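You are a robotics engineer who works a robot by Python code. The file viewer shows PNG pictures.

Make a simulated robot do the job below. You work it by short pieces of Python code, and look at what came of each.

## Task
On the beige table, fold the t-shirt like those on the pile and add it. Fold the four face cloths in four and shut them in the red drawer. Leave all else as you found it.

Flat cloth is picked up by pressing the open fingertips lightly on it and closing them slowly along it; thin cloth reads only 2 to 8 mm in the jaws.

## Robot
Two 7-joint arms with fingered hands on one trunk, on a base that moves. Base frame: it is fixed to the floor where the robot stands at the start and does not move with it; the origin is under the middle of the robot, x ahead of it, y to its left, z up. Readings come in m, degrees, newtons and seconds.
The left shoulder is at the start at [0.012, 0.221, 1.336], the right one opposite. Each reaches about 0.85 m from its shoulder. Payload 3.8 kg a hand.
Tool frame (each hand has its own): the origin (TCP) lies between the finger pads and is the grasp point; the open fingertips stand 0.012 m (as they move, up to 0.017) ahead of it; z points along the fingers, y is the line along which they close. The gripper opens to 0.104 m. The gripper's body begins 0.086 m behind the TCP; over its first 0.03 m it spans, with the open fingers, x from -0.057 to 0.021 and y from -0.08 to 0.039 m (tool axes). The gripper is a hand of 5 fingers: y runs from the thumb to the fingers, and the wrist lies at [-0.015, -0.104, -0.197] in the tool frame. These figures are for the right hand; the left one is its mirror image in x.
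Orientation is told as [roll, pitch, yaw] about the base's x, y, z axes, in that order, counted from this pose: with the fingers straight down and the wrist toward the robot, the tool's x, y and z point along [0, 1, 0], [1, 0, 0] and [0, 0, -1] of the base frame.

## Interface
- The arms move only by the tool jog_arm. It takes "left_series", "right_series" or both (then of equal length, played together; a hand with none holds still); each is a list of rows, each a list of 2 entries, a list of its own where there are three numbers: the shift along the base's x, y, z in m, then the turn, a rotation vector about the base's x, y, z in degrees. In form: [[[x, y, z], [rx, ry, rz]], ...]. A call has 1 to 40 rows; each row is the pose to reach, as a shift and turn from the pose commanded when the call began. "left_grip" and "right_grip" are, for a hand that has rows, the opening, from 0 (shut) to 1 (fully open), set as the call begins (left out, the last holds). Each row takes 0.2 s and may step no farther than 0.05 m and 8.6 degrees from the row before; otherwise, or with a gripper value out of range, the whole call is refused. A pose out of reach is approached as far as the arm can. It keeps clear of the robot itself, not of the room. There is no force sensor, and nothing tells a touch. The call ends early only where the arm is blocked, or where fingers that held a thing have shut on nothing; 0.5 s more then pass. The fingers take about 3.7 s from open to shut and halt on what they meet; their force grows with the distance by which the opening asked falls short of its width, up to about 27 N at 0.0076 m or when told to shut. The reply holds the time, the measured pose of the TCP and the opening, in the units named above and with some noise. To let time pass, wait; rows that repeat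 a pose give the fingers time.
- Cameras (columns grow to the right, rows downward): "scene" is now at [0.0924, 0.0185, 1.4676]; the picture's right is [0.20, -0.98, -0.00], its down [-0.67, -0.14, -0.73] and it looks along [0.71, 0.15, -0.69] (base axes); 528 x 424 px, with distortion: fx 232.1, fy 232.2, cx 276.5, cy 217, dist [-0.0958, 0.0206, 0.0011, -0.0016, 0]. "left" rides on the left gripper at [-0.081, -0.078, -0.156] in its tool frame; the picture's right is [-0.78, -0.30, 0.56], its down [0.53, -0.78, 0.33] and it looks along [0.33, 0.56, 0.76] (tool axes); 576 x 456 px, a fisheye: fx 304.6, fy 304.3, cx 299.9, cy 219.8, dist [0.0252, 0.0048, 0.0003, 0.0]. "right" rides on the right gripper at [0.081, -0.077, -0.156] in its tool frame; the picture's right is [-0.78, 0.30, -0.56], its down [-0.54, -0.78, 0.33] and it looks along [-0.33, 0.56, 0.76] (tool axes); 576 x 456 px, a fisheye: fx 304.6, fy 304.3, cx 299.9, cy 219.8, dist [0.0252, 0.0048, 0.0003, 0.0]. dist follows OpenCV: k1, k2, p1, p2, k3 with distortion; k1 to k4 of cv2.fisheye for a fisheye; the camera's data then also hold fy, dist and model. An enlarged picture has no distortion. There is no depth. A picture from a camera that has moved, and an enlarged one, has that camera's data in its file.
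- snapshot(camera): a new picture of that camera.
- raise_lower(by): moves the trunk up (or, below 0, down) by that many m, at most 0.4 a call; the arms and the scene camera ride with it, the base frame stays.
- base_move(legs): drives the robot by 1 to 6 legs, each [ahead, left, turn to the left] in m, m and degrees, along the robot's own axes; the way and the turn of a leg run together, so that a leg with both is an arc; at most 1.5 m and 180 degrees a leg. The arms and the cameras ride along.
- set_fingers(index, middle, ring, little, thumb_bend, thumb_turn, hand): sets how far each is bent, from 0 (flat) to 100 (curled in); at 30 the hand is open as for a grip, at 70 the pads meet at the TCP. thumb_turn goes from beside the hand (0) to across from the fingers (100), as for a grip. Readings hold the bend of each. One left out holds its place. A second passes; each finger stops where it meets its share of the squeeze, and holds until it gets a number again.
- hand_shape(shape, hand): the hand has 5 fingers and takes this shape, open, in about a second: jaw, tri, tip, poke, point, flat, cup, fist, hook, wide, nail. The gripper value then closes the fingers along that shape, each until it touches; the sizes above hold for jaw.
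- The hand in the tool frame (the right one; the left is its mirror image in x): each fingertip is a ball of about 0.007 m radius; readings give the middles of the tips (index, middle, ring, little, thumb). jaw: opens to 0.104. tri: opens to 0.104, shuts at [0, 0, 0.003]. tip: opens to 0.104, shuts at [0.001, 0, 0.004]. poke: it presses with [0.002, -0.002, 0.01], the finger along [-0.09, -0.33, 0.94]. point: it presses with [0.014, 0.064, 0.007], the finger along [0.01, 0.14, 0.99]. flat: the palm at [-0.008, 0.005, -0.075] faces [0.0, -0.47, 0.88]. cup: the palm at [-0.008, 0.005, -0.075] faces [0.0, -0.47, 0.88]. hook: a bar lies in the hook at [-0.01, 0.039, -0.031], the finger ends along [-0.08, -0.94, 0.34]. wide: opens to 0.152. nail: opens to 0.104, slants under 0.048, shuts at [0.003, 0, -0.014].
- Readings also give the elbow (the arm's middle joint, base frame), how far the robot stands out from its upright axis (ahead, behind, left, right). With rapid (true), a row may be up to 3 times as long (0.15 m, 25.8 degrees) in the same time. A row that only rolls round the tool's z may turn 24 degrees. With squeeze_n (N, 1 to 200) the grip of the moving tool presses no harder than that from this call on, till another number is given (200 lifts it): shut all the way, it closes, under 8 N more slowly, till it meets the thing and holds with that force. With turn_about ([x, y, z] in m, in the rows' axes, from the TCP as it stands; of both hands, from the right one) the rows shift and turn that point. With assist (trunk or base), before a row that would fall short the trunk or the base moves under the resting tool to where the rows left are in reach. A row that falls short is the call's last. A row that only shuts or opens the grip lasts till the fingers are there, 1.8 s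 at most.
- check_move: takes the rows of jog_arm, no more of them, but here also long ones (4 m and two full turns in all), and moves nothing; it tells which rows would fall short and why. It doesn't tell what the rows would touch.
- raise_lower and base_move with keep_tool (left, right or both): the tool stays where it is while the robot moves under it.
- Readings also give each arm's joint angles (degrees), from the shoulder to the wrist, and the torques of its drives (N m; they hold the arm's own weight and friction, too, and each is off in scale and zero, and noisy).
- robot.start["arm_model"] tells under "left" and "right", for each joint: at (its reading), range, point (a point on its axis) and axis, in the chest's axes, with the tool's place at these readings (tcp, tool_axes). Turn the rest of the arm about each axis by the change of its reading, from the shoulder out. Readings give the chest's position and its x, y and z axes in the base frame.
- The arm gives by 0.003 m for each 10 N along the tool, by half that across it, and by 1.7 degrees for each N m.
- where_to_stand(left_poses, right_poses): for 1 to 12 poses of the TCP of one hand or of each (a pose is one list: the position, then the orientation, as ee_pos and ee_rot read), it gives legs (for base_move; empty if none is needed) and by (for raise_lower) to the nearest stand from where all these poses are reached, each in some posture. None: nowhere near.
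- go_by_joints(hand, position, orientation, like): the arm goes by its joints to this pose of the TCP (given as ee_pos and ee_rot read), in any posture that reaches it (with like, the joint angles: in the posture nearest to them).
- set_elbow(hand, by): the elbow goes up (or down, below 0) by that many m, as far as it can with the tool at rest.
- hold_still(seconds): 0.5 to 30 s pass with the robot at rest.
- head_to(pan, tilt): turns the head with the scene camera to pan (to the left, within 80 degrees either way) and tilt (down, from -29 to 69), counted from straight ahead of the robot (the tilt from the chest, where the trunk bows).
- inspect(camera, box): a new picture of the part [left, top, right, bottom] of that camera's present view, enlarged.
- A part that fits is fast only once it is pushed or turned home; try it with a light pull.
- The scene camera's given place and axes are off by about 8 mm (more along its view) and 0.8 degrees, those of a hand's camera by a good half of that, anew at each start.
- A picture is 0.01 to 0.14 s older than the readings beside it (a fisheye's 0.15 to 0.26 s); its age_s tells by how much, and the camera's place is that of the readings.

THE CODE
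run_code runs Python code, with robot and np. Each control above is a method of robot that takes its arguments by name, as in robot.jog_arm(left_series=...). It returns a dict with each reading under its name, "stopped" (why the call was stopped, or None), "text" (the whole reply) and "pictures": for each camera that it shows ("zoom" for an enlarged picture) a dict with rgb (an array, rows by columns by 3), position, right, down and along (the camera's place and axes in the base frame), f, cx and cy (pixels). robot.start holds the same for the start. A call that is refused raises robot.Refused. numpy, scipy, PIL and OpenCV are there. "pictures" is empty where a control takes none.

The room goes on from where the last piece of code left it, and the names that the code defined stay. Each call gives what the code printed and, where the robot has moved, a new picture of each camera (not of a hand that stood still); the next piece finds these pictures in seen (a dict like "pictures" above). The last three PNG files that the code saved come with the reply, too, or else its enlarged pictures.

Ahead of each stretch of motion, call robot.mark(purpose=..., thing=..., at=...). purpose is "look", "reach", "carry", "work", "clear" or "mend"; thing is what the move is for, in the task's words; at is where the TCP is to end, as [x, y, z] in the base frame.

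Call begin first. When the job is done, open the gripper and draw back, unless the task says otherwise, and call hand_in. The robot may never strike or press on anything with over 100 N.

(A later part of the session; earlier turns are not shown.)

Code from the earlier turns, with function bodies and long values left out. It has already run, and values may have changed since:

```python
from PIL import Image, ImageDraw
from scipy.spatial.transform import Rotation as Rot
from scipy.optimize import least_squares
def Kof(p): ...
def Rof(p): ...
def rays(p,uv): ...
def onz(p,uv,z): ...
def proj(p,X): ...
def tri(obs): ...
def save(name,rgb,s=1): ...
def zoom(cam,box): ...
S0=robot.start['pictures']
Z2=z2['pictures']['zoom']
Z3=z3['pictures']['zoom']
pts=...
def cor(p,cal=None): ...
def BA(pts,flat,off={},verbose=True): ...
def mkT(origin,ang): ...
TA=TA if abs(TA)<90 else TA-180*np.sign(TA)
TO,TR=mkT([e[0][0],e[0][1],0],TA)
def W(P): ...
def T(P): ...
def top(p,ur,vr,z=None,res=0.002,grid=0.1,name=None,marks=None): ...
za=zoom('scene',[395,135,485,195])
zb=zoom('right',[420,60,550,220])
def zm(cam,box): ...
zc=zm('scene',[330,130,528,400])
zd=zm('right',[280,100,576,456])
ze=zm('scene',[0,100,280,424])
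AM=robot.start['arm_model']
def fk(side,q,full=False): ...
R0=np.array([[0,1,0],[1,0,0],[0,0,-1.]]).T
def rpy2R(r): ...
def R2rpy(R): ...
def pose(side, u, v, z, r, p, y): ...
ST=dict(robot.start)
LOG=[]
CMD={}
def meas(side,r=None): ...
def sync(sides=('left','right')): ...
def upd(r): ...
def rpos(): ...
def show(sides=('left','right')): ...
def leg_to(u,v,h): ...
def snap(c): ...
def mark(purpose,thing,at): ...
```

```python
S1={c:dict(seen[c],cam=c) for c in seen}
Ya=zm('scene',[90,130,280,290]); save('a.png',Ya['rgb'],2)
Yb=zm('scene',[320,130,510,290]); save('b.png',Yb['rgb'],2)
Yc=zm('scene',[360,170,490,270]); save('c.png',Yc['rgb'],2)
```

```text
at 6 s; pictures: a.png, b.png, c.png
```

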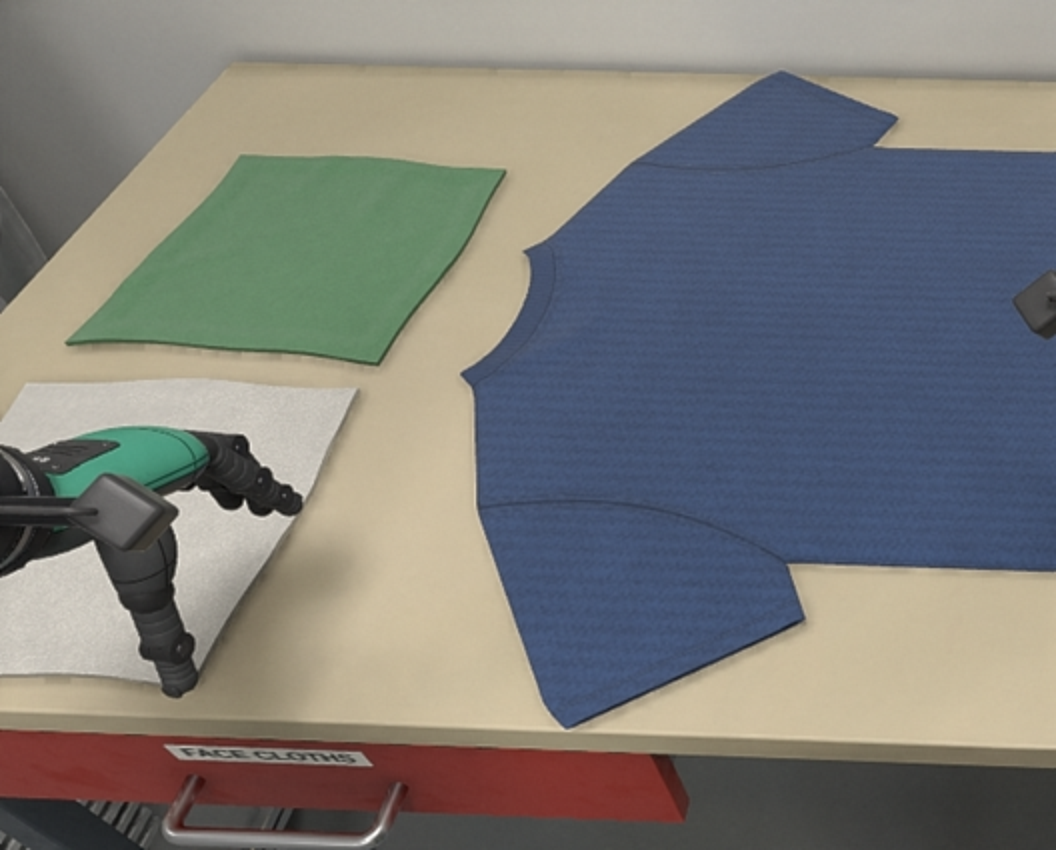

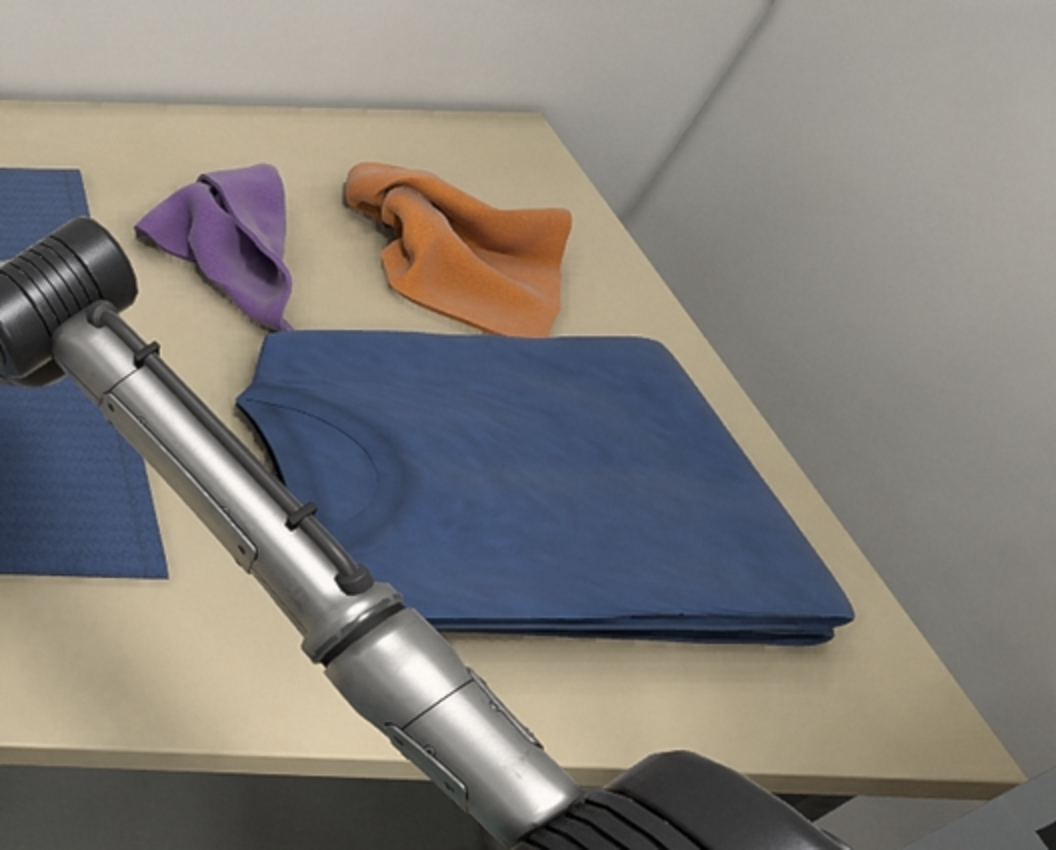

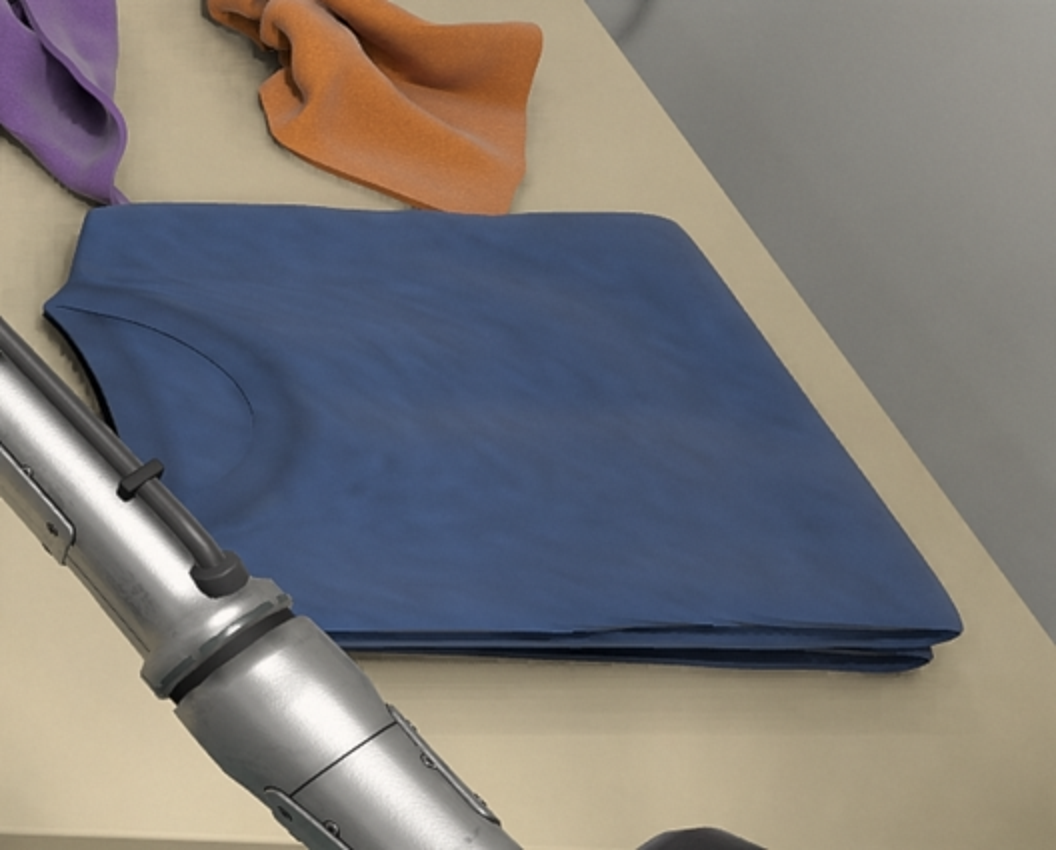

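```python
h=lambda x,y,s=2:((x+.5)/s-.5,(y+.5)/s-.5)
L1,R1=S1['left'],S1['right']
pts['white far right']+=[(Ya,h(359,389))]
pts['white far left']+=[(Ya,h(25,383))]
pts['green near right']+=[(Ya,h(379,361)),(L1,(249,149))]
pts['green near left']+=[(Ya,h(67,342))]
pts['green far right']+=[(Ya,h(506,170)),(L1,(237,70))]
pts['green far left']+=[(Ya,h(240,155))]
pts['neck near']+=[(Ya,h(461,374)),(L1,(284,125))]
pts['neck far']+=[(Ya,h(524,250)),(L1,(265,77))]
pts['sleeve near tip']+=[(Ya,h(568,725)),(L1,(528,230))]
pts['sleeve near under']+=[(Ya,h(805,619)),(L1,(573,96))]
pts['label tl']+=[(Ya,h(164,744))]
pts['label br']+=[(Ya,h(373,767))]
pts['hem near']=[(Yb,h(168,578)),(R1,(346,395)),(Z2,(466,258)),(Z3,(135,287)),(zb,h(113,506,1.5))]
pts['hem far']=[(Yb,h(79,170)),(R1,(401,126)),(Z2,(347,132))]
pts['sleeve far tip']=[(Ya,h(782,71)),(Z2,(104,118))]
pts['sleeve far under']=[(Ya,h(898,117)),(Z2,(166,130))]
pts['armpit near']=[(Ya,h(788,563)),(Z2,(229,276)),(L1,(531,80))]
pts['armpit far']=[(Ya,h(874,147)),(Z2,(163,142))]
pts['shoulder near']=[(Ya,h(480,508)),(L1,(352,164))]
pts['table far right']=[(Yb,h(543,112)),(Z3,(203,114))]
pts['pile top NR']=[(Yc,h(962,630)),(za,h(785,415,1.6)),(zb,h(485,738,1.5))]
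pts['pile low NR']=[(Yc,h(932,657)),(za,h(765,442,1.6)),(zb,h(455,748,1.5))]
pts['pile top neck far']=[(Yc,h(48,303)),(za,h(75,303,1.6)),(zb,h(159,353,1.5))]
pts['pile top neck near']=[(za,h(203,424,1.6)),(zb,h(211,526,1.5))]
pts['pile low neck near']=[(za,h(180,437,1.6)),(zb,h(177,524,1.5))]
pts['pile low neck far']=[(za,h(62,321,1.6)),(zb,h(134,363,1.5))]
pts['pile top FL']=[(Yc,h(90,209)),(za,h(80,241,1.6)),(zb,h(185,301,1.5))]
pts['pile top NL']=[(za,h(345,468,1.6)),(zb,h(284,622,1.5))]
pts['pile top FR']=[(Yc,h(672,219)),(za,h(487,214,1.6))]
pts['purple tip']=[(Yb,h(135,228)),(Z3,(47,168)),(zb,h(48,130,1.5))]
flat={k:0.004 for k in pts if k.split()[0] in('white','green','neck','sleeve','hem','armpit','shoulder')}
flat['table far left']=0;flat['table far right']=0
cal,zt,X=BA(pts,flat,verbose=False); CAL=cal; print(zt,cal)
for k in X: print(k,T(X[k]),max(np.abs(proj(cor(p),X[k])[0]-uv).max() for p,uv in pts[k]).round(1))
print('edge',T(onz(cor(Ya),[h(0,710),h(1055,748)],zt)),T(onz(cor(Yb),[h(0,747),h(1025,782)],zt)),T(onz(cor(L1),[(575,205),(400,297),(160,391)],zt)))
```

```text
0.8121526193091101 {'scene': array([ 0.004 ,  0.0061, -0.0052, -0.012 , -0.0018, -0.0155]), 'left': array([ 0.001 , -0.0005,  0.0001,  0.0018, -0.0017, -0.0031]), 'right': array([-0.0016, -0.0023, -0.003 , -0.0007, -0.0035,  0.0121])}
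white near right [ 0.0197 -0.3342  0.8164] 0.6
white far right [ 0.28   -0.3344  0.8168] 1.3
white near left [ 0.0169 -0.0747  0.8162] 0.6
white far left [ 0.2767 -0.0753  0.8163] 0.3
green near right [ 0.3107 -0.3369  0.8166] 1.8
green near left [ 0.3244 -0.0802  0.8164] 1.2
green far right [ 0.5699 -0.3555  0.8162] 1.1
green far left [ 0.5834 -0.0976  0.816 ] 0.7
neck near [ 0.3013 -0.4064  0.8154] 0.8
neck far [ 0.4548 -0.409   0.8152] 0.8
label tl [ 0.0019 -0.2996  0.7699] 0.5
label br [ 0.0001 -0.4294  0.7502] 1.1
handle L [-0.0337 -0.2953  0.7193] 2.4
handle R [-0.0362 -0.4318  0.7208] 1.5
handle L base [-0.0007 -0.294   0.7179] 2.0
drawer BL [ 0.0079 -0.1077  0.6734] 0.0
table far left [ 0.7503 -0.0055  0.8124] 0.6
sleeve near tip [-0.0006 -0.5767  0.8161] 0.7
sleeve near under [ 0.0819 -0.7105  0.8168] 1.0
leg foot [ 0.0537 -0.0353 -0.0347] 2.5
hem near [ 0.1266 -1.1074  0.8164] 0.6
hem far [ 0.6202 -1.1108  0.8162] 0.6
sleeve far tip [ 0.753  -0.5877  0.8163] 0.2
sleeve far under [ 0.6748 -0.7151  0.816 ] 0.3
armpit near [ 0.1271 -0.6921  0.8158] 1.3
armpit far [ 0.6213 -0.6966  0.8158] 0.5
shoulder near [ 0.1673 -0.4648  0.8156] 1.0
table far right [ 0.7486 -1.626   0.8124] 1.7
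pile top NR [ 0.0854 -1.5377  0.8497] 0.7
pile low NR [ 0.0847 -1.5379  0.83  ] 0.9
pile top neck far [ 0.2874 -1.1879  0.8358] 0.7
pile top neck near [ 0.1355 -1.1865  0.8367] 0.7
pile low neck near [ 0.1537 -1.1921  0.8156] 0.1
pile low neck far [ 0.2976 -1.1926  0.8167] 0.0
pile top FL [ 0.3461 -1.2199  0.8496] 0.7
pile top NL [ 0.0767 -1.2385  0.8418] 1.5
pile top FR [ 0.3493 -1.5355  0.8505] 0.1
purple tip [ 0.5182 -1.1518  0.8189] 2.4
edge [[ 0.0008 -0.2207  0.8122]
 [-0.0034 -0.876   0.8122]] [[-0.0058 -0.9777  0.8122]
 [-0.0086 -1.6155  0.8122]] [[-0.0062 -0.6293  0.8122]
 [ 0.0072 -0.4456  0.8122]
 [ 0.0135 -0.0439  0.8122]]
at 6 s; pictures: none, as the robot has not moved
```

```python
ZT=0.812
from scipy.interpolate import PchipInterpolator, CubicSpline
from scipy.spatial.transform import Slerp
def ori(r=0,p=0,y=0): return rpy2R([r,p,y])
def chest_at(u,v,hd,z=1.336,bow=0.5,fwd=-0.028):
    Rz=Rot.from_euler('z',hd,degrees=True).as_matrix()
    return np.array([u,v,z])+Rz@[fwd,0,0], Rz@Rot.from_euler('y',bow,degrees=True).as_matrix()
def chest_now(): return T(ST['chest position']), TR.T@np.array(ST['chest axes']).T
def ik(side,p,R,chest=None,q0=None,w=0.002):
    c,Rc=chest or chest_now(); q0=np.array(q0 if q0 is not None else ST[side+'_joint angles'],float)
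    pt=Rc.T@(np.array(p)-c); Rt=Rc.T@R; rg=np.array(AM[side]['range'])
    def f(q):
        a,b=fk(side,q); return np.r_[(a-pt)*100,Rot.from_matrix(b@Rt.T).as_rotvec()*30,(q-q0)*w]
    s=least_squares(f,np.clip(q0,rg[:,0]+3.1,rg[:,1]-3.1),bounds=(rg[:,0]+3,rg[:,1]-3),x_scale=30,max_nfev=60)
    e=f(s.x); P=fk(side,s.x,True)[2]
    return s.x,np.linalg.norm(e[:3])*10,np.degrees(np.linalg.norm(e[3:6])/30),P@Rc.T+c
def iktest(side,wps,chest=None,q0=None):
    for p,o in wps:
        q0,ep,er,P=ik(side,p,ori(*o),chest,q0)
        print(side[0],np.round(p,3),o,'err %.0fmm %.0fdeg'%(ep,er),np.round(q0).astype(int),'elb',np.round(P[3],2))
    return q0
def plan(wps,speed=0.2,rspeed=35,n=None,smooth=True,ease=True):
    """wps: {side:[(p,R),...]} equal counts; smooth path from the commanded pose through them"""
    sides=list(wps); K=len(wps[sides[0]])
    P={s:np.array([CMD[s][0]]+[np.array(w[0],float) for w in wps[s]]) for s in sides}
    Q={s:Rot.from_matrix([CMD[s][1]]+[w[1] if np.shape(w[1])==(3,3) else ori(*w[1]) for w in wps[s]]) for s in sides}
    dt=np.zeros(K)
    for s in sides:
        dt=np.maximum(dt,np.linalg.norm(np.diff(P[s],axis=0),axis=1)/speed)
        dt=np.maximum(dt,np.degrees((Q[s][1:]*Q[s][:-1].inv()).magnitude())/rspeed)
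    dt=np.maximum(dt,1e-3); tt=np.r_[0,np.cumsum(dt)]
    N=n or max(1,int(np.ceil(tt[-1]/0.2))+(1 if ease else 0))
    while True:
        wv=np.ones(N)
        if ease and N>2: wv[0]=wv[-1]=0.5
        ts=np.minimum(np.cumsum(wv)/wv.sum()*tt[-1],tt[-1]); out={}; ok=True
        for s in sides:
            pp=PchipInterpolator(tt,P[s])(ts) if smooth else np.array([np.interp(ts,tt,P[s][:,i]) for i in range(3)]).T
            rr=Slerp(tt,Q[s])(ts); out[s]=[(pp[i],rr[i].as_matrix()) for i in range(N)]
            al=Rot.concatenate([Q[s][0],rr])
            if np.linalg.norm(np.diff(np.r_[P[s][:1],pp],axis=0),axis=1).max()>0.049 or np.degrees((al[1:]*al[:-1].inv()).magnitude()).max()>8.4: ok=False
        if ok: return out
        N+=1
def torows(s,path,frm=None):
    p0,Ra=frm or CMD[s]
    return [[list(map(float,TR@(p-p0))),list(map(float,TR@Rot.from_matrix(R@Ra.T).as_rotvec(degrees=True)))] for p,R in path]
def check(path):
    N=len(next(iter(path.values()))); idx=np.unique(np.round(np.linspace(0,N-1,min(N,40))).astype(int))
    r=robot.check_move(**{s+'_series':torows(s,[path[s][i] for i in idx]) for s in path}); print(r['text']); return r
def run(path,grip={},**kw):
    N=len(next(iter(path.values())))
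    for a in range(0,N,40):
        args={s+'_series':torows(s,path[s][a:a+40]) for s in path}
        if a==0: args.update({s+'_grip':float(g) for s,g in grip.items()})
        r=upd(robot.jog_arm(**args,**kw))
        for s in path: CMD[s]=path[s][min(a+40,N)-1]
        bad=[s for s in path if np.linalg.norm(meas(s)[0]-CMD[s][0])>0.012]
        if r.get('stopped') or bad:
            print('OFF',bad,r['text'][:600]); sync(list(path)); raise RuntimeError('stopped')
    return r
def go(wps,grip={},kw={},**k): return run(plan(wps,**k),grip,**kw)
for ru,z in ((-0.33,1.336),(-0.30,1.25)):
    ch=chest_at(ru,-0.855,0,z); print(ru,z)
    iktest('left',[([0.055,-0.615,0.83],(0,0,0)),([-0.12,-0.615,0.85],(0,0,0)),([0.04,-0.615,0.99],(0,10,0)),([0.2,-0.615,0.85],(0,30,0))],ch)
    iktest('right',[([0.155,-1.08,0.83],(0,0,0)),([-0.02,-1.08,0.85],(0,0,0)),([0.04,-1.08,0.9],(0,15,0)),([0.10,-1.08,0.85],(0,40,0))],ch)
```

```text
-0.33 1.336
l [ 0.055 -0.615  0.83 ] (0, 0, 0) err 0mm 0deg [-17   6   2 109   6 -54   0] elb [-0.38 -0.6   1.05]
l [-0.12  -0.615  0.85 ] (0, 0, 0) err 0mm 0deg [-54   5   5 133   8 -41  -1] elb [-0.54 -0.61  1.14]
l [ 0.04  -0.615  0.99 ] (0, 10, 0) err 0mm 0deg [ -5  10   3 129  10 -96   4] elb [-0.32 -0.58  1.05]
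l [ 0.2   -0.615  0.85 ] (0, 30, 0) err 0mm 0deg [ 38   5  -3  49   6 -79  -1] elb [-0.12 -0.61  1.12]
r [ 0.155 -1.08   0.83 ] (0, 0, 0) err 0mm 0deg [ 12  34 -32  90  14 -51  35] elb [-0.24 -1.22  1.09]
r [-0.02 -1.08  0.85] (0, 0, 0) err 0mm 0deg [-23  49 -24 123  -1 -52  54] elb [-0.37 -1.29  1.14]
r [ 0.04 -1.08  0.9 ] (0, 15, 0) err 0mm 0deg [  1  44 -25 116  27 -76  37] elb [-0.29 -1.27  1.12]
r [ 0.1  -1.08  0.85] (0, 40, 0) err 0mm 0deg [ 29  25 -32  72  35 -90  19] elb [-0.17 -1.19  1.11]
-0.3 1.25
l [ 0.055 -0.615  0.83 ] (0, 0, 0) err 0mm 0deg [-23  11   2 128   8 -67   5] elb [-0.37 -0.58  0.97]
l [-0.12  -0.615  0.85 ] (0, 0, 0) err 47mm 2deg [-62   7  10 141  16 -40  -3] elb [-0.53 -0.59  1.09]
l [ 0.04  -0.615  0.99 ] (0, 10, 0) err 0mm 0deg [   1   20    3  141   21 -112   14] elb [-0.26 -0.53  0.98]
l [ 0.2   -0.615  0.85 ] (0, 30, 0) err 0mm 0deg [ 31  12  -9  75  15 -97   5] elb [-0.12 -0.58  1.02]
r [ 0.155 -1.08   0.83 ] (0, 0, 0) err 0mm 0deg [  6  40 -26 110  18 -64  36] elb [-0.24 -1.25  1.02]
r [-0.02 -1.08  0.85] (0, 0, 0) err 4mm 0deg [-38  45  -6 141   5 -62  42] elb [-0.39 -1.28  1.07]
r [ 0.04 -1.08  0.9 ] (0, 15, 0) err 0mm 0deg [ -4  41 -11 132  29 -92  33] elb [-0.28 -1.26  1.02]
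r [ 0.1  -1.08  0.85] (0, 40, 0) err 0mm 0deg [  23   27  -22   93   34 -106   22] elb [-0.16 -1.2   1.02]
at 6 s; pictures: none, as the robot has not moved
```

```python
mark('reach','t-shirt',[0.055,-0.612,0.86])
upd(robot.base_move(legs=[leg_to(-0.34,-0.79,0)])); sync()
path=plan({'left':[([0.055,-0.612,0.86],(0,0,0))],'right':[([0.157,-1.068,0.86],(0,0,0))]},speed=0.16)
check(path)
run(path,grip={'left':0.48,'right':0.42})
show(); print(ST['left_fingertips'],ST['right_fingertips'],ST['left_joint torques'],ST['right_joint torques'])
```

```text
every row is in reach
left fingertips at the last pose, as now bent (base frame): [[0.99, 0.033, 0.855], [0.986, 0.049, 0.854], [0.981, 0.065, 0.858], [0.973, 0.079, 0.877], [0.878, -0.002, 0.857]]
right fingertips at the last pose, as now bent (base frame): [[1.238, -0.349, 0.856], [1.245, -0.365, 0.855], [1.251, -0.381, 0.859], [1.254, -0.396, 0.878], [1.13, -0.395, 0.857]]
t 9.5 robot [-0.3386 -0.7911 -0.4161] chest [-0.3672 -0.7903  1.3356] bow 0.5 out [0.57, 0.37, 0.34, 0.47]
left [ 0.0569 -0.6113  0.8583] [-0.2  0.2 -0. ] w 0.0497 err [ 1.9  0.7 -1.7] q [-13.0, 13.1, -11.9, 112.2, -1.1, -60.7, 18.4] elbow [-0.3647 -0.509   1.0512]
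right [ 0.1595 -1.0674  0.8594] [-0.4  0.2 -0.2] w 0.0435 err [ 2.5  0.6 -0.6] q [12.5, 38.2, -27.5, 90.5, 22.6, -51.5, 28.1] elbow [-0.2532 -1.1816  1.108 ]
[[-0.0065, 0.0308, 0.0043], [0.0106, 0.0324, 0.0036], [0.0271, 0.0328, 0.0], [0.0435, 0.035, -0.0118], [-0.0002, -0.033, 0.0033]] [[0.0053, 0.0293, 0.0039], [-0.0112, 0.0296, 0.0038], [-0.0272, 0.029, 0.0], [-0.0433, 0.0307, -0.0121], [-0.0003, -0.0297, 0.0031]] [6.7, 2.63, 1.72, 7.53, -0.32, 0.8, -0.17] [10.68, 5.44, 5.65, 5.88, -0.22, 0.53, 0.02]
at 9 s; pictures: scene, right, left
```

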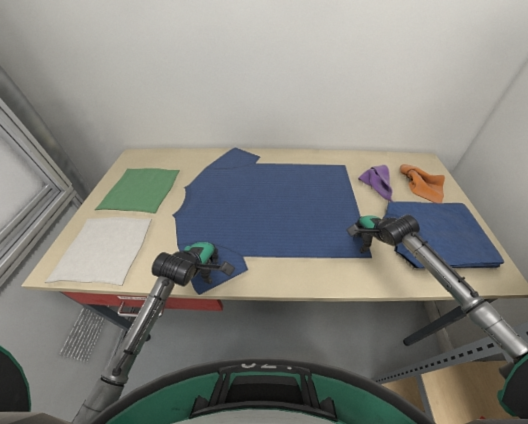

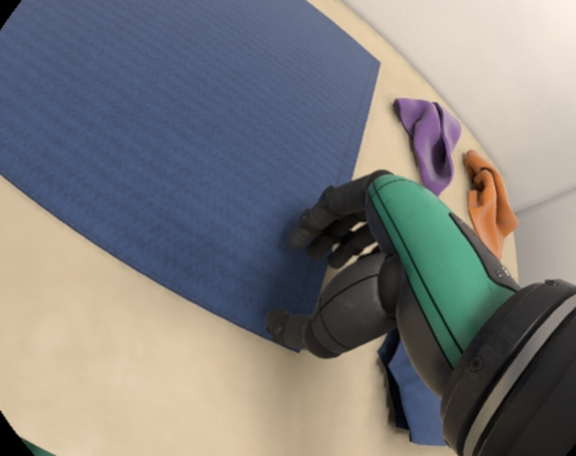

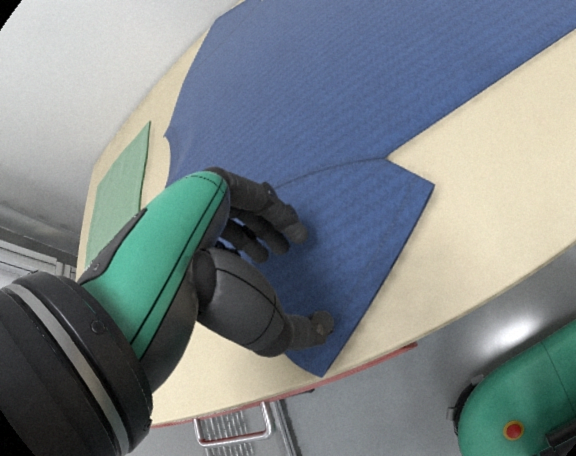

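```python
def S(c): return dict(seen[c],cam=c)
def tips(side,pose=None):
    p,R=pose or meas(side); return p+np.array(ST[side+'_fingertips'])@R.T
def annot(p,P,name,s=1.5,col='yellow'):
    im=Image.fromarray(p['rgb']).resize((int(p['rgb'].shape[1]*s),int(p['rgb'].shape[0]*s)),Image.BICUBIC); d=ImageDraw.Draw(im)
    if len(P):
      for i,(x,y) in enumerate((proj(cor(p),W(P))+.5)*s-.5): d.ellipse([x-3,y-3,x+3,y+3],outline=col); d.text((x+4,y),str(i),fill=col)
    im.save(name)
def at(p,uvs,z=0.816,s=1): return T(onz(cor(p),(np.array(uvs,float).reshape(-1,2)+.5)/s-.5,z))
L2,R2,C2=S('left'),S('right'),S('scene')
print(at(L2,[(324,376),(434,185),(386,158)]),at(R2,[(300,351),(380,63),(0,175)]))
for s,c in (('left',L2),('right',R2)):
    t=tips(s); print(t); g=t.copy(); g[:,2]=0.816
    z=zm(s,[220,180,420,400]); annot(z,np.r_[t,g],s+'.png',1.3)
```

```text
[[-0.0013 -0.5804  0.816 ]
 [ 0.0831 -0.7122  0.816 ]
 [ 0.1265 -0.6943  0.816 ]] [[ 0.1254 -1.1081  0.816 ]
 [ 0.6164 -1.112   0.816 ]
 [ 0.1246 -0.8601  0.816 ]]
[[ 0.0877 -0.6179  0.8539]
 [ 0.0893 -0.6008  0.8545]
 [ 0.0898 -0.5842  0.8581]
 [ 0.092  -0.5678  0.8698]
 [ 0.0239 -0.6115  0.8551]]
[[ 0.1888 -1.0622  0.8554]
 [ 0.1891 -1.0787  0.8556]
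 [ 0.1884 -1.0947  0.8595]
 [ 0.1901 -1.1107  0.8717]
 [ 0.1298 -1.0676  0.8564]]
at 9 s; pictures: left.png, right.png
```

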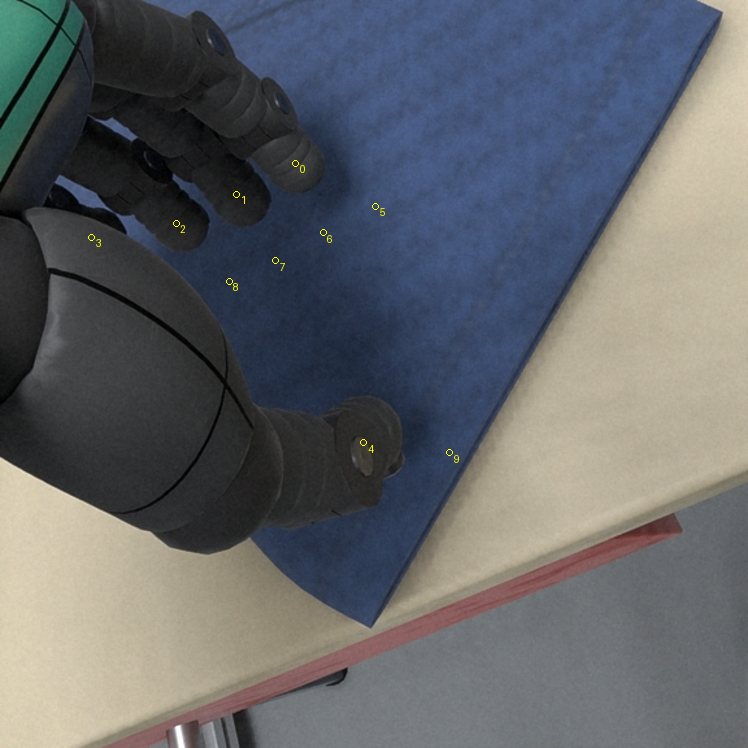

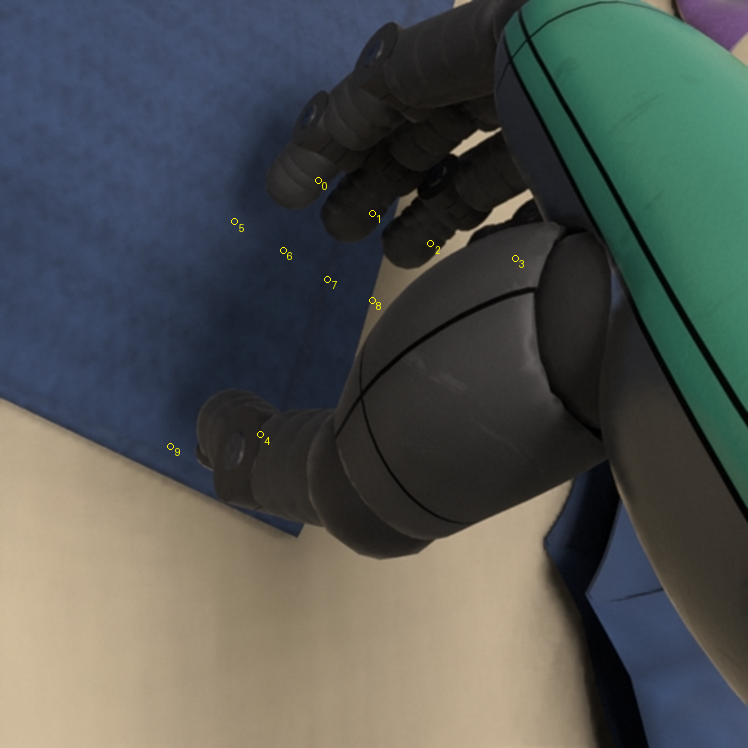

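```python
def jac(side):
    q=np.array(ST[side+'_joint angles']); c,Rc=chest_now(); J=np.zeros((6,7)); p0,Ra=fk(side,q)
    for i in range(7):
        d=q.copy(); d[i]+=0.01; p,R=fk(side,d)
        J[:3,i]=Rc@(p-p0)/np.radians(0.01); J[3:,i]=Rc@Rot.from_matrix(R@Ra.T).as_rotvec()/np.radians(0.01)
    return J
TQ={}
def tare():
    for s in ('left','right'): TQ[s]=np.array(ST[s+'_joint torques'])
def force(sides=('left','right')):
    for s in sides:
        d=np.array(ST[s+'_joint torques'])-TQ[s]; J=jac(s)[:3]; w=np.array([.3,.3,.3,.4,1,1,1])
        F=-np.linalg.lstsq((J*w).T,d*w,rcond=None)[0]
        print(s,'dtq',np.round(d,2),'F',np.round(F,1),'z',round(meas(s)[0][2],4),'cmd',round(CMD[s][0][2],4))
tare()
mark('reach','t-shirt',[0.058,-0.610,0.823])
go({'left':[([0.058,-0.610,0.823],(0,0,0))],'right':[([0.159,-1.072,0.825],(0,0,0))]},speed=0.05)
show();force();print(ST['left_fingertips'],ST['right_fingertips'])
for s in ('left','right'):
    z=zm(s,[220,180,420,400]); save(s+'.png',z['rgb'])
```

```text
t 10.9 robot [-0.3386 -0.7911 -0.4161] chest [-0.3705 -0.7901  1.3356] bow 0.3 out [0.57, 0.37, 0.34, 0.46]
left [ 0.0605 -0.609   0.831 ] [-0.4 -0.1 -0.1] w 0.0504 err [2.5 1.  8. ] q [-12.1, 12.7, -12.1, 106.3, -1.2, -55.5, 18.5] elbow [-0.3603 -0.5116  1.05  ]
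right [ 0.1612 -1.0697  0.8308] [-0.3 -0.2 -0.1] w 0.0442 err [2.2 2.3 5.8] q [13.1, 35.8, -28.6, 84.3, 21.7, -46.5, 26.7] elbow [-0.2505 -1.1709  1.1023]
left dtq [-6.02  0.85 -0.92 -6.54 -0.05 -1.4  -0.14] F [-1.1 -0.6 15.8] z 0.831 cmd 0.823
right dtq [-5.47  0.64 -2.12 -4.35  0.11 -0.94 -0.2 ] F [-1.5  1.4 12. ] z 0.8308 cmd 0.825
[[-0.0065, 0.0308, 0.0043], [0.0114, 0.0305, 0.0031], [0.0271, 0.0328, 0.0], [0.0435, 0.035, -0.0118], [-0.0001, -0.0339, 0.003]] [[0.0062, 0.0289, 0.0038], [-0.0111, 0.0279, 0.0023], [-0.0272, 0.029, 0.0], [-0.0433, 0.0307, -0.0121], [-0.0003, -0.0297, 0.0031]]
at 11 s; pictures: scene, right, left, left.png, right.png
```

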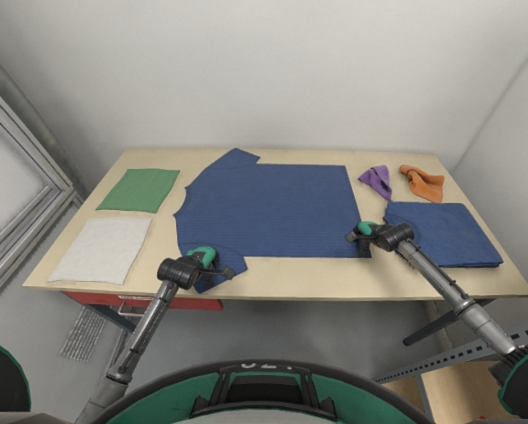

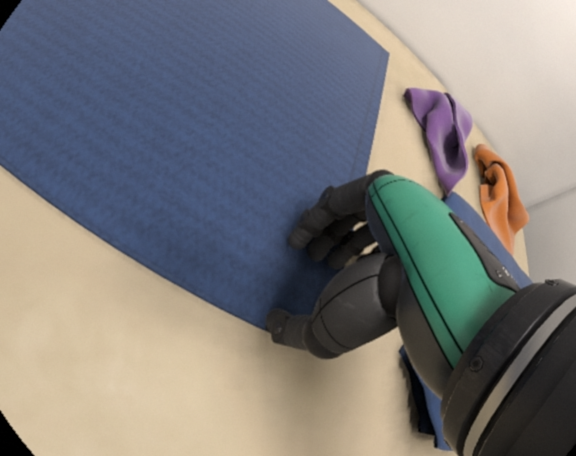

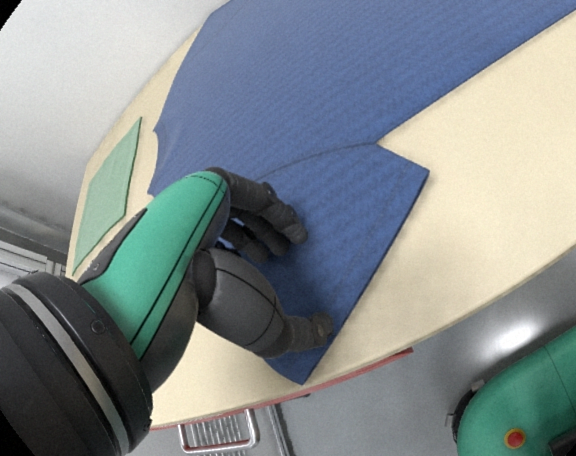

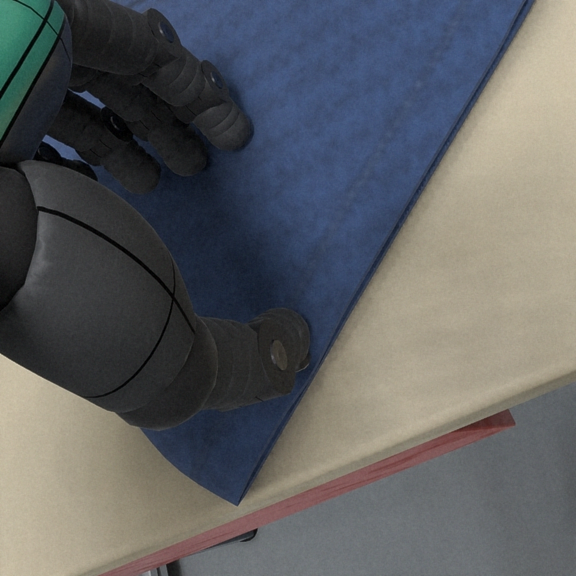

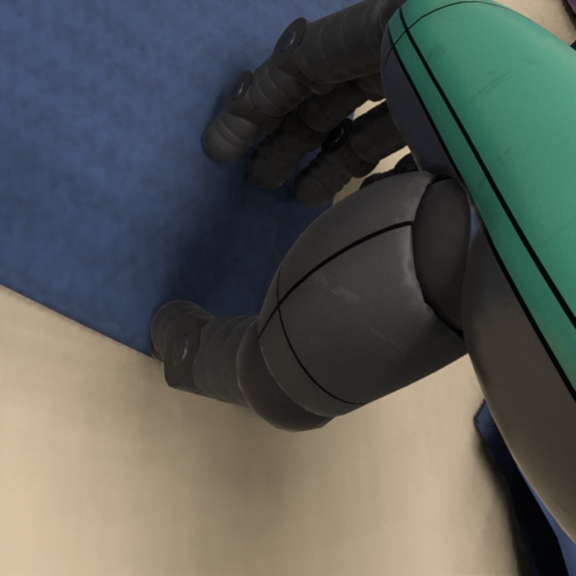

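```python
def hold(sides,n,grip={},to={},**kw):
    path={s:[(np.array(to.get(s,CMD[s][0]),float),CMD[s][1])]*n for s in sides}
    return run(path,grip,**kw)
hold(('left','right'),10,grip={'left':0,'right':0},to={'left':[0.058,-0.610,0.828],'right':[0.159,-1.072,0.828]})
show();force();print(ST['left_fingertips'],ST['right_fingertips'])
for s in ('left','right'):
    z=zm(s,[200,160,420,400]); save(s+'.png',z['rgb'])
```

```text
t 13.4 robot [-0.3386 -0.7911 -0.4161] chest [-0.3692 -0.7902  1.3357] bow 0.4 out [0.55, 0.37, 0.34, 0.46]
left [ 0.0612 -0.6094  0.8321] [-0.2 -0.1 -0.1] w 0.0 err [3.2 0.6 4.1] q [-12.2, 12.7, -12.1, 106.6, -1.4, -55.8, 18.5] elbow [-0.3603 -0.5116  1.05  ]
right [ 0.1613 -1.0706  0.8317] [-0.3 -0.1 -0.1] w 0.0 err [2.3 1.4 3.7] q [13.0, 36.1, -28.5, 84.6, 21.9, -46.8, 26.7] elbow [-0.2507 -1.172   1.103 ]
left dtq [-4.5  -0.18 -1.15 -4.95  0.01 -1.24 -0.07] F [ 0.   0.1 11.6] z 0.8321 cmd 0.828
right dtq [-4.37 -0.07 -1.62 -2.82  0.17 -0.53 -0.07] F [-1.4  0.2  9.1] z 0.8317 cmd 0.828
[[-0.0056, 0.0029, 0.0047], [0.0109, 0.003, 0.0057], [0.0275, 0.0002, 0.0011], [0.0433, 0.0016, -0.0127], [0.0001, -0.0123, 0.0041]] [[0.0082, 0.0043, 0.0036], [-0.0111, 0.004, 0.0039], [-0.0272, -0.0016, -0.0009], [-0.0433, 0.0014, -0.0128], [0.0004, -0.0098, 0.0043]]
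at 14 s; pictures: scene, right, left, left.png, right.png
```

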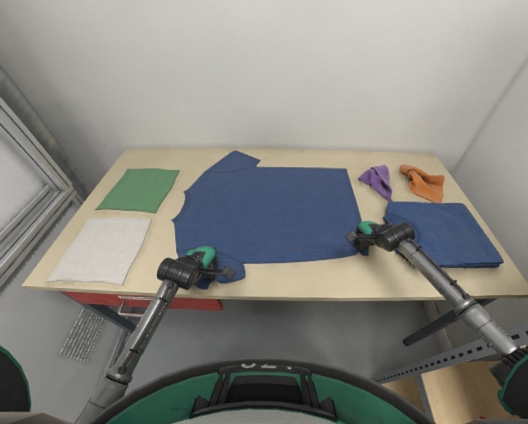

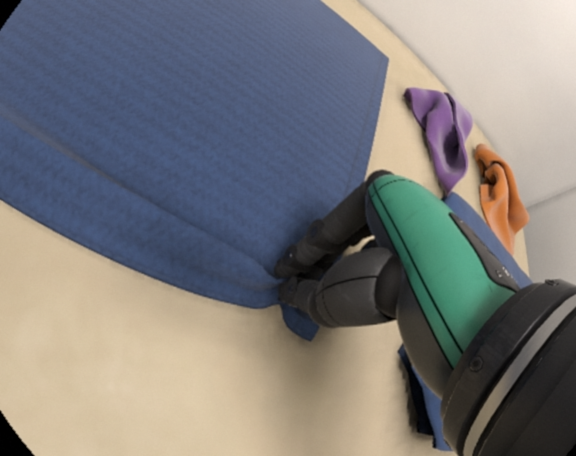

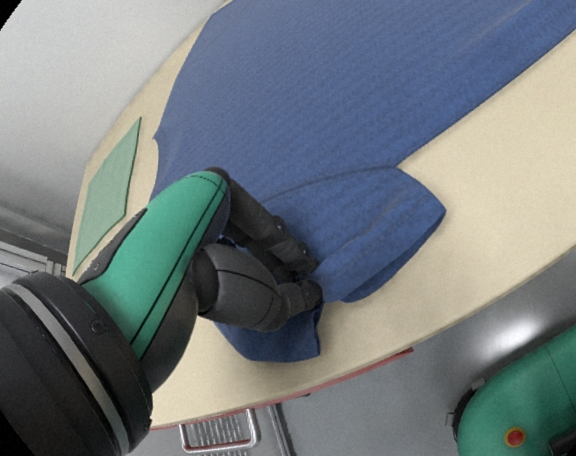

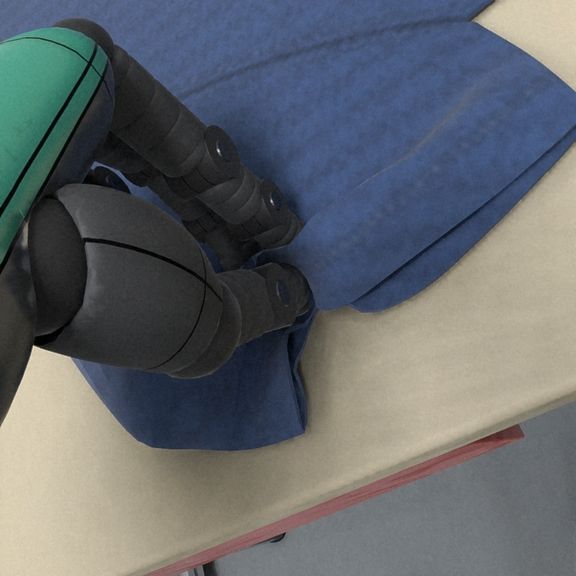

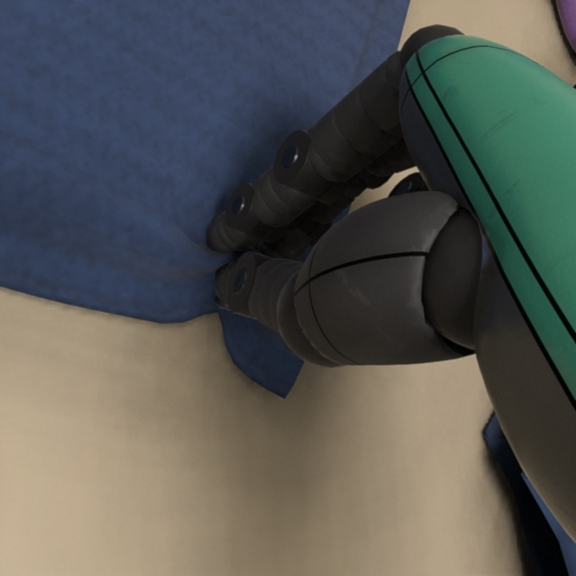

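```python
mark('work','t-shirt',[-0.115,-0.610,0.85])
go({'left':[([0.05,-0.610,0.845],(0,0,0)),([-0.01,-0.610,0.85],(0,0,0))],'right':[([0.151,-1.072,0.845],(0,0,0)),([0.091,-1.072,0.85],(0,0,0))]},speed=0.08)
show();force()
for s in ('left','right'):
    z=zm(s,[160,140,440,420]); save(s+'.png',z['rgb'])
def topview(name='top.png',ur=(-0.1,0.8),vr=(-1.3,-0.2),z=0.817,res=0.0012,marks=None,grid=0.1,n=2):
    c=snap('scene'); ps=[c]
    us=np.linspace(*ur,2); vs=np.linspace(*vr,n+1)
    for i in range(n):
        uv=proj(cor(c),W([[u,v,z] for u in us for v in vs[i:i+2]])); uv=np.clip(uv,[0,0],[527,423])
        b=[uv[:,0].min(),uv[:,1].min(),uv[:,0].max(),uv[:,1].max()]
        if b[2]-b[0]>10 and b[3]-b[1]>10: ps.append(zm('scene',b))
    return top(ps,ur,vr,z,res=res,name=name,marks=marks,grid=grid)
topview();
```

```text
t 15.4 robot [-0.3385 -0.791  -0.4161] chest [-0.3674 -0.7902  1.3359] bow 0.5 out [0.48, 0.37, 0.35, 0.5]
left [-0.0085 -0.6087  0.8488] [-0.2  0.2 -0. ] w 0.0 err [ 1.5  1.3 -1.2] q [-26.2, 14.4, -11.0, 120.4, -4.2, -56.1, 20.3] elbow [-0.4282 -0.5018  1.069 ]
right [ 0.0931 -1.0708  0.8491] [-0.3  0.1 -0.1] w 0.0 err [ 2.1  1.2 -0.9] q [-0.9, 44.8, -24.4, 102.4, 18.9, -49.3, 35.3] elbow [-0.3076 -1.2088  1.1191]
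left dtq [-2.94  0.05 -0.52 -0.2  -0.05 -0.27 -0.02] F [ 3.4 -0.3 -0.7] z 0.8488 cmd 0.85
right dtq [-3.11  0.86  0.39 -0.49 -0.01 -0.15 -0.13] F [1.8 0.9 0.9] z 0.8491 cmd 0.85
at 16 s; pictures: scene, right, left, left.png, right.png, top.png
```

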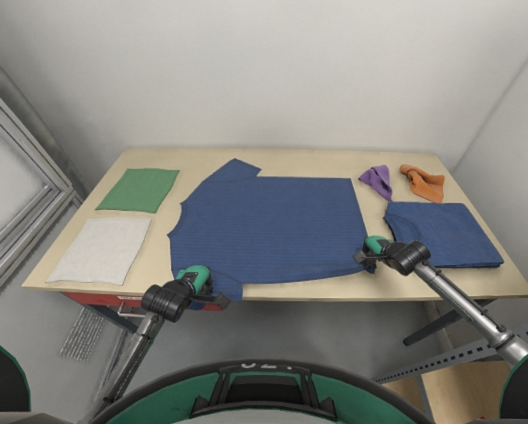

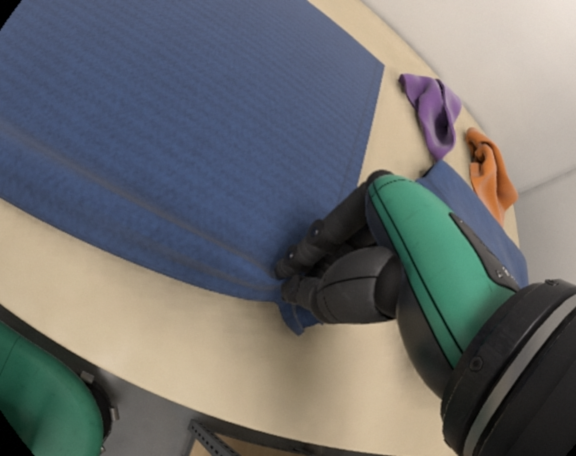

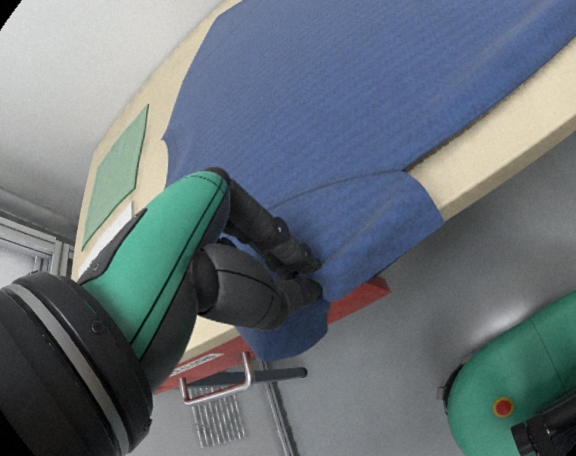

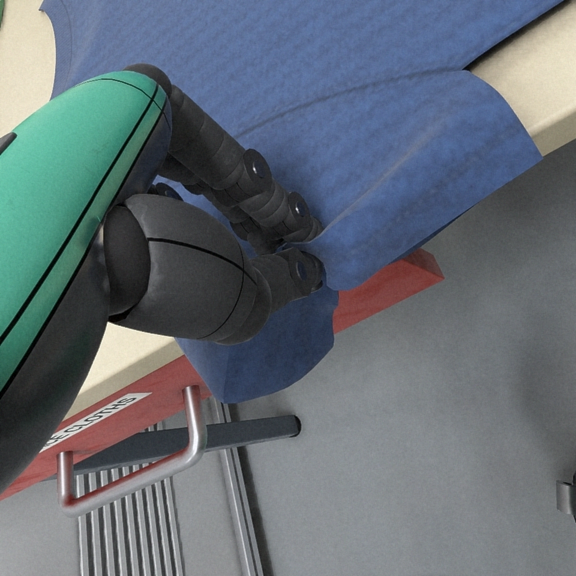

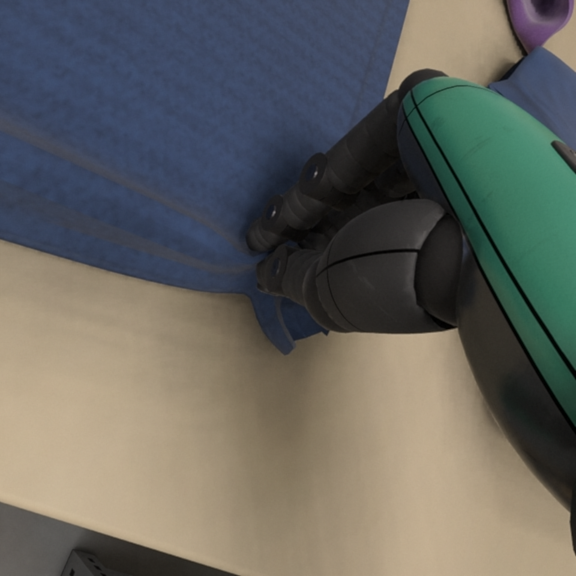

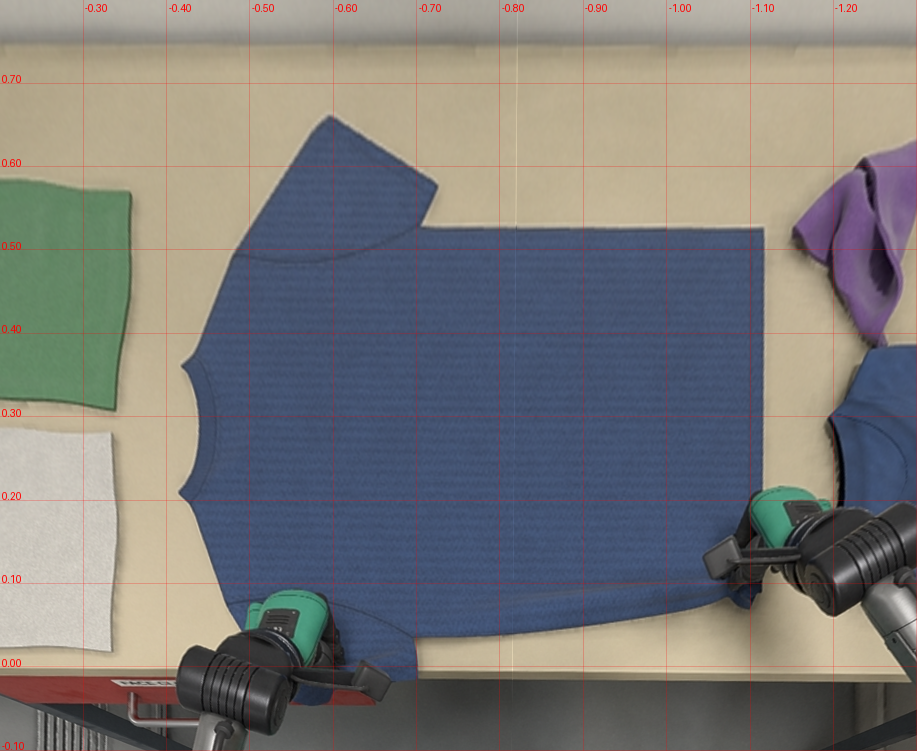

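```python
upd(robot.set_elbow(hand='right',by=-0.055)); show(('right',))
path=plan({'left':[([-0.118,-0.610,0.85],(0,0,0))],'right':[([-0.017,-1.072,0.85],(0,0,0))]},speed=0.1)
check(path); run(path); show()
uf=0.036
def arc(uf,v,a,b,z0,angs,pit,y=0): return [([uf+a*np.cos(np.radians(t)),v,z0+b*np.sin(np.radians(t))],(0,p,y)) for t,p in zip(angs,pit)]
angs=[150,120,90,60,30]
wl=arc(uf,-0.610,0.148,0.12,0.835,angs,[0,5,12,20,27])+[([uf+0.14,-0.610,0.858],(0,30,0))]
wr=arc(uf,-1.072,0.05,0.04,0.84,angs,[5,15,27,38,47])+[([uf+0.047,-1.072,0.855],(0,52,0))]
path=plan({'left':wl,'right':wr},speed=0.12,rspeed=25); check(path)
topview();
```

```text
t 18.2 robot [-0.3385 -0.791  -0.4161] chest [-0.3673 -0.7901  1.3353] bow 0.5 out [0.48, 0.37, 0.35, 0.41]
right [ 0.0929 -1.0705  0.8488] [-0.3  0.3 -0. ] w 0.0 err [ 1.9  1.5 -1.2] q [-7.3, 25.8, -6.7, 102.5, 16.0, -54.8, 13.6] elbow [-0.3353 -1.1359  1.0692]
every row is in reach
left fingertips at the last pose, as now bent (base frame): [[0.775, -0.045, 0.845], [0.77, -0.029, 0.844], [0.76, -0.014, 0.847], [0.758, 0.002, 0.86], [0.762, -0.042, 0.846]]
right fingertips at the last pose, as now bent (base frame): [[1.025, -0.43, 0.845], [1.032, -0.45, 0.845], [1.032, -0.464, 0.849], [1.04, -0.478, 0.861], [1.018, -0.444, 0.845]]
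t 20.0 robot [-0.3385 -0.791  -0.4161] chest [-0.3677 -0.7902  1.3353] bow 0.4 out [0.37, 0.37, 0.35, 0.42]
left [-0.1166 -0.6087  0.8488] [-0.1  0.2 -0. ] w 0.0 err [ 1.4  1.3 -1.2] q [-49.6, 14.5, -9.6, 131.9, -12.4, -45.7, 24.1] elbow [-0.525  -0.4995  1.131 ]
right [-0.0153 -1.0705  0.8495] [-0.3  0.1 -0. ] w 0.0 err [ 1.7  1.5 -0.5] q [-31.0, 27.4, 0.2, 119.8, 13.0, -50.1, 16.8] elbow [-0.4388 -1.145   1.099 ]
every row is in reach
left fingertips at the last pose, as now bent (base frame): [[1.049, 0.055, 0.852], [1.044, 0.07, 0.852], [1.036, 0.087, 0.856], [1.039, 0.105, 0.866], [1.038, 0.059, 0.858]]
right fingertips at the last pose, as now bent (base frame): [[1.114, -0.398, 0.848], [1.122, -0.418, 0.848], [1.126, -0.43, 0.855], [1.142, -0.441, 0.86], [1.112, -0.41, 0.857]]
at 20 s; pictures: scene, right, left, top.png
```

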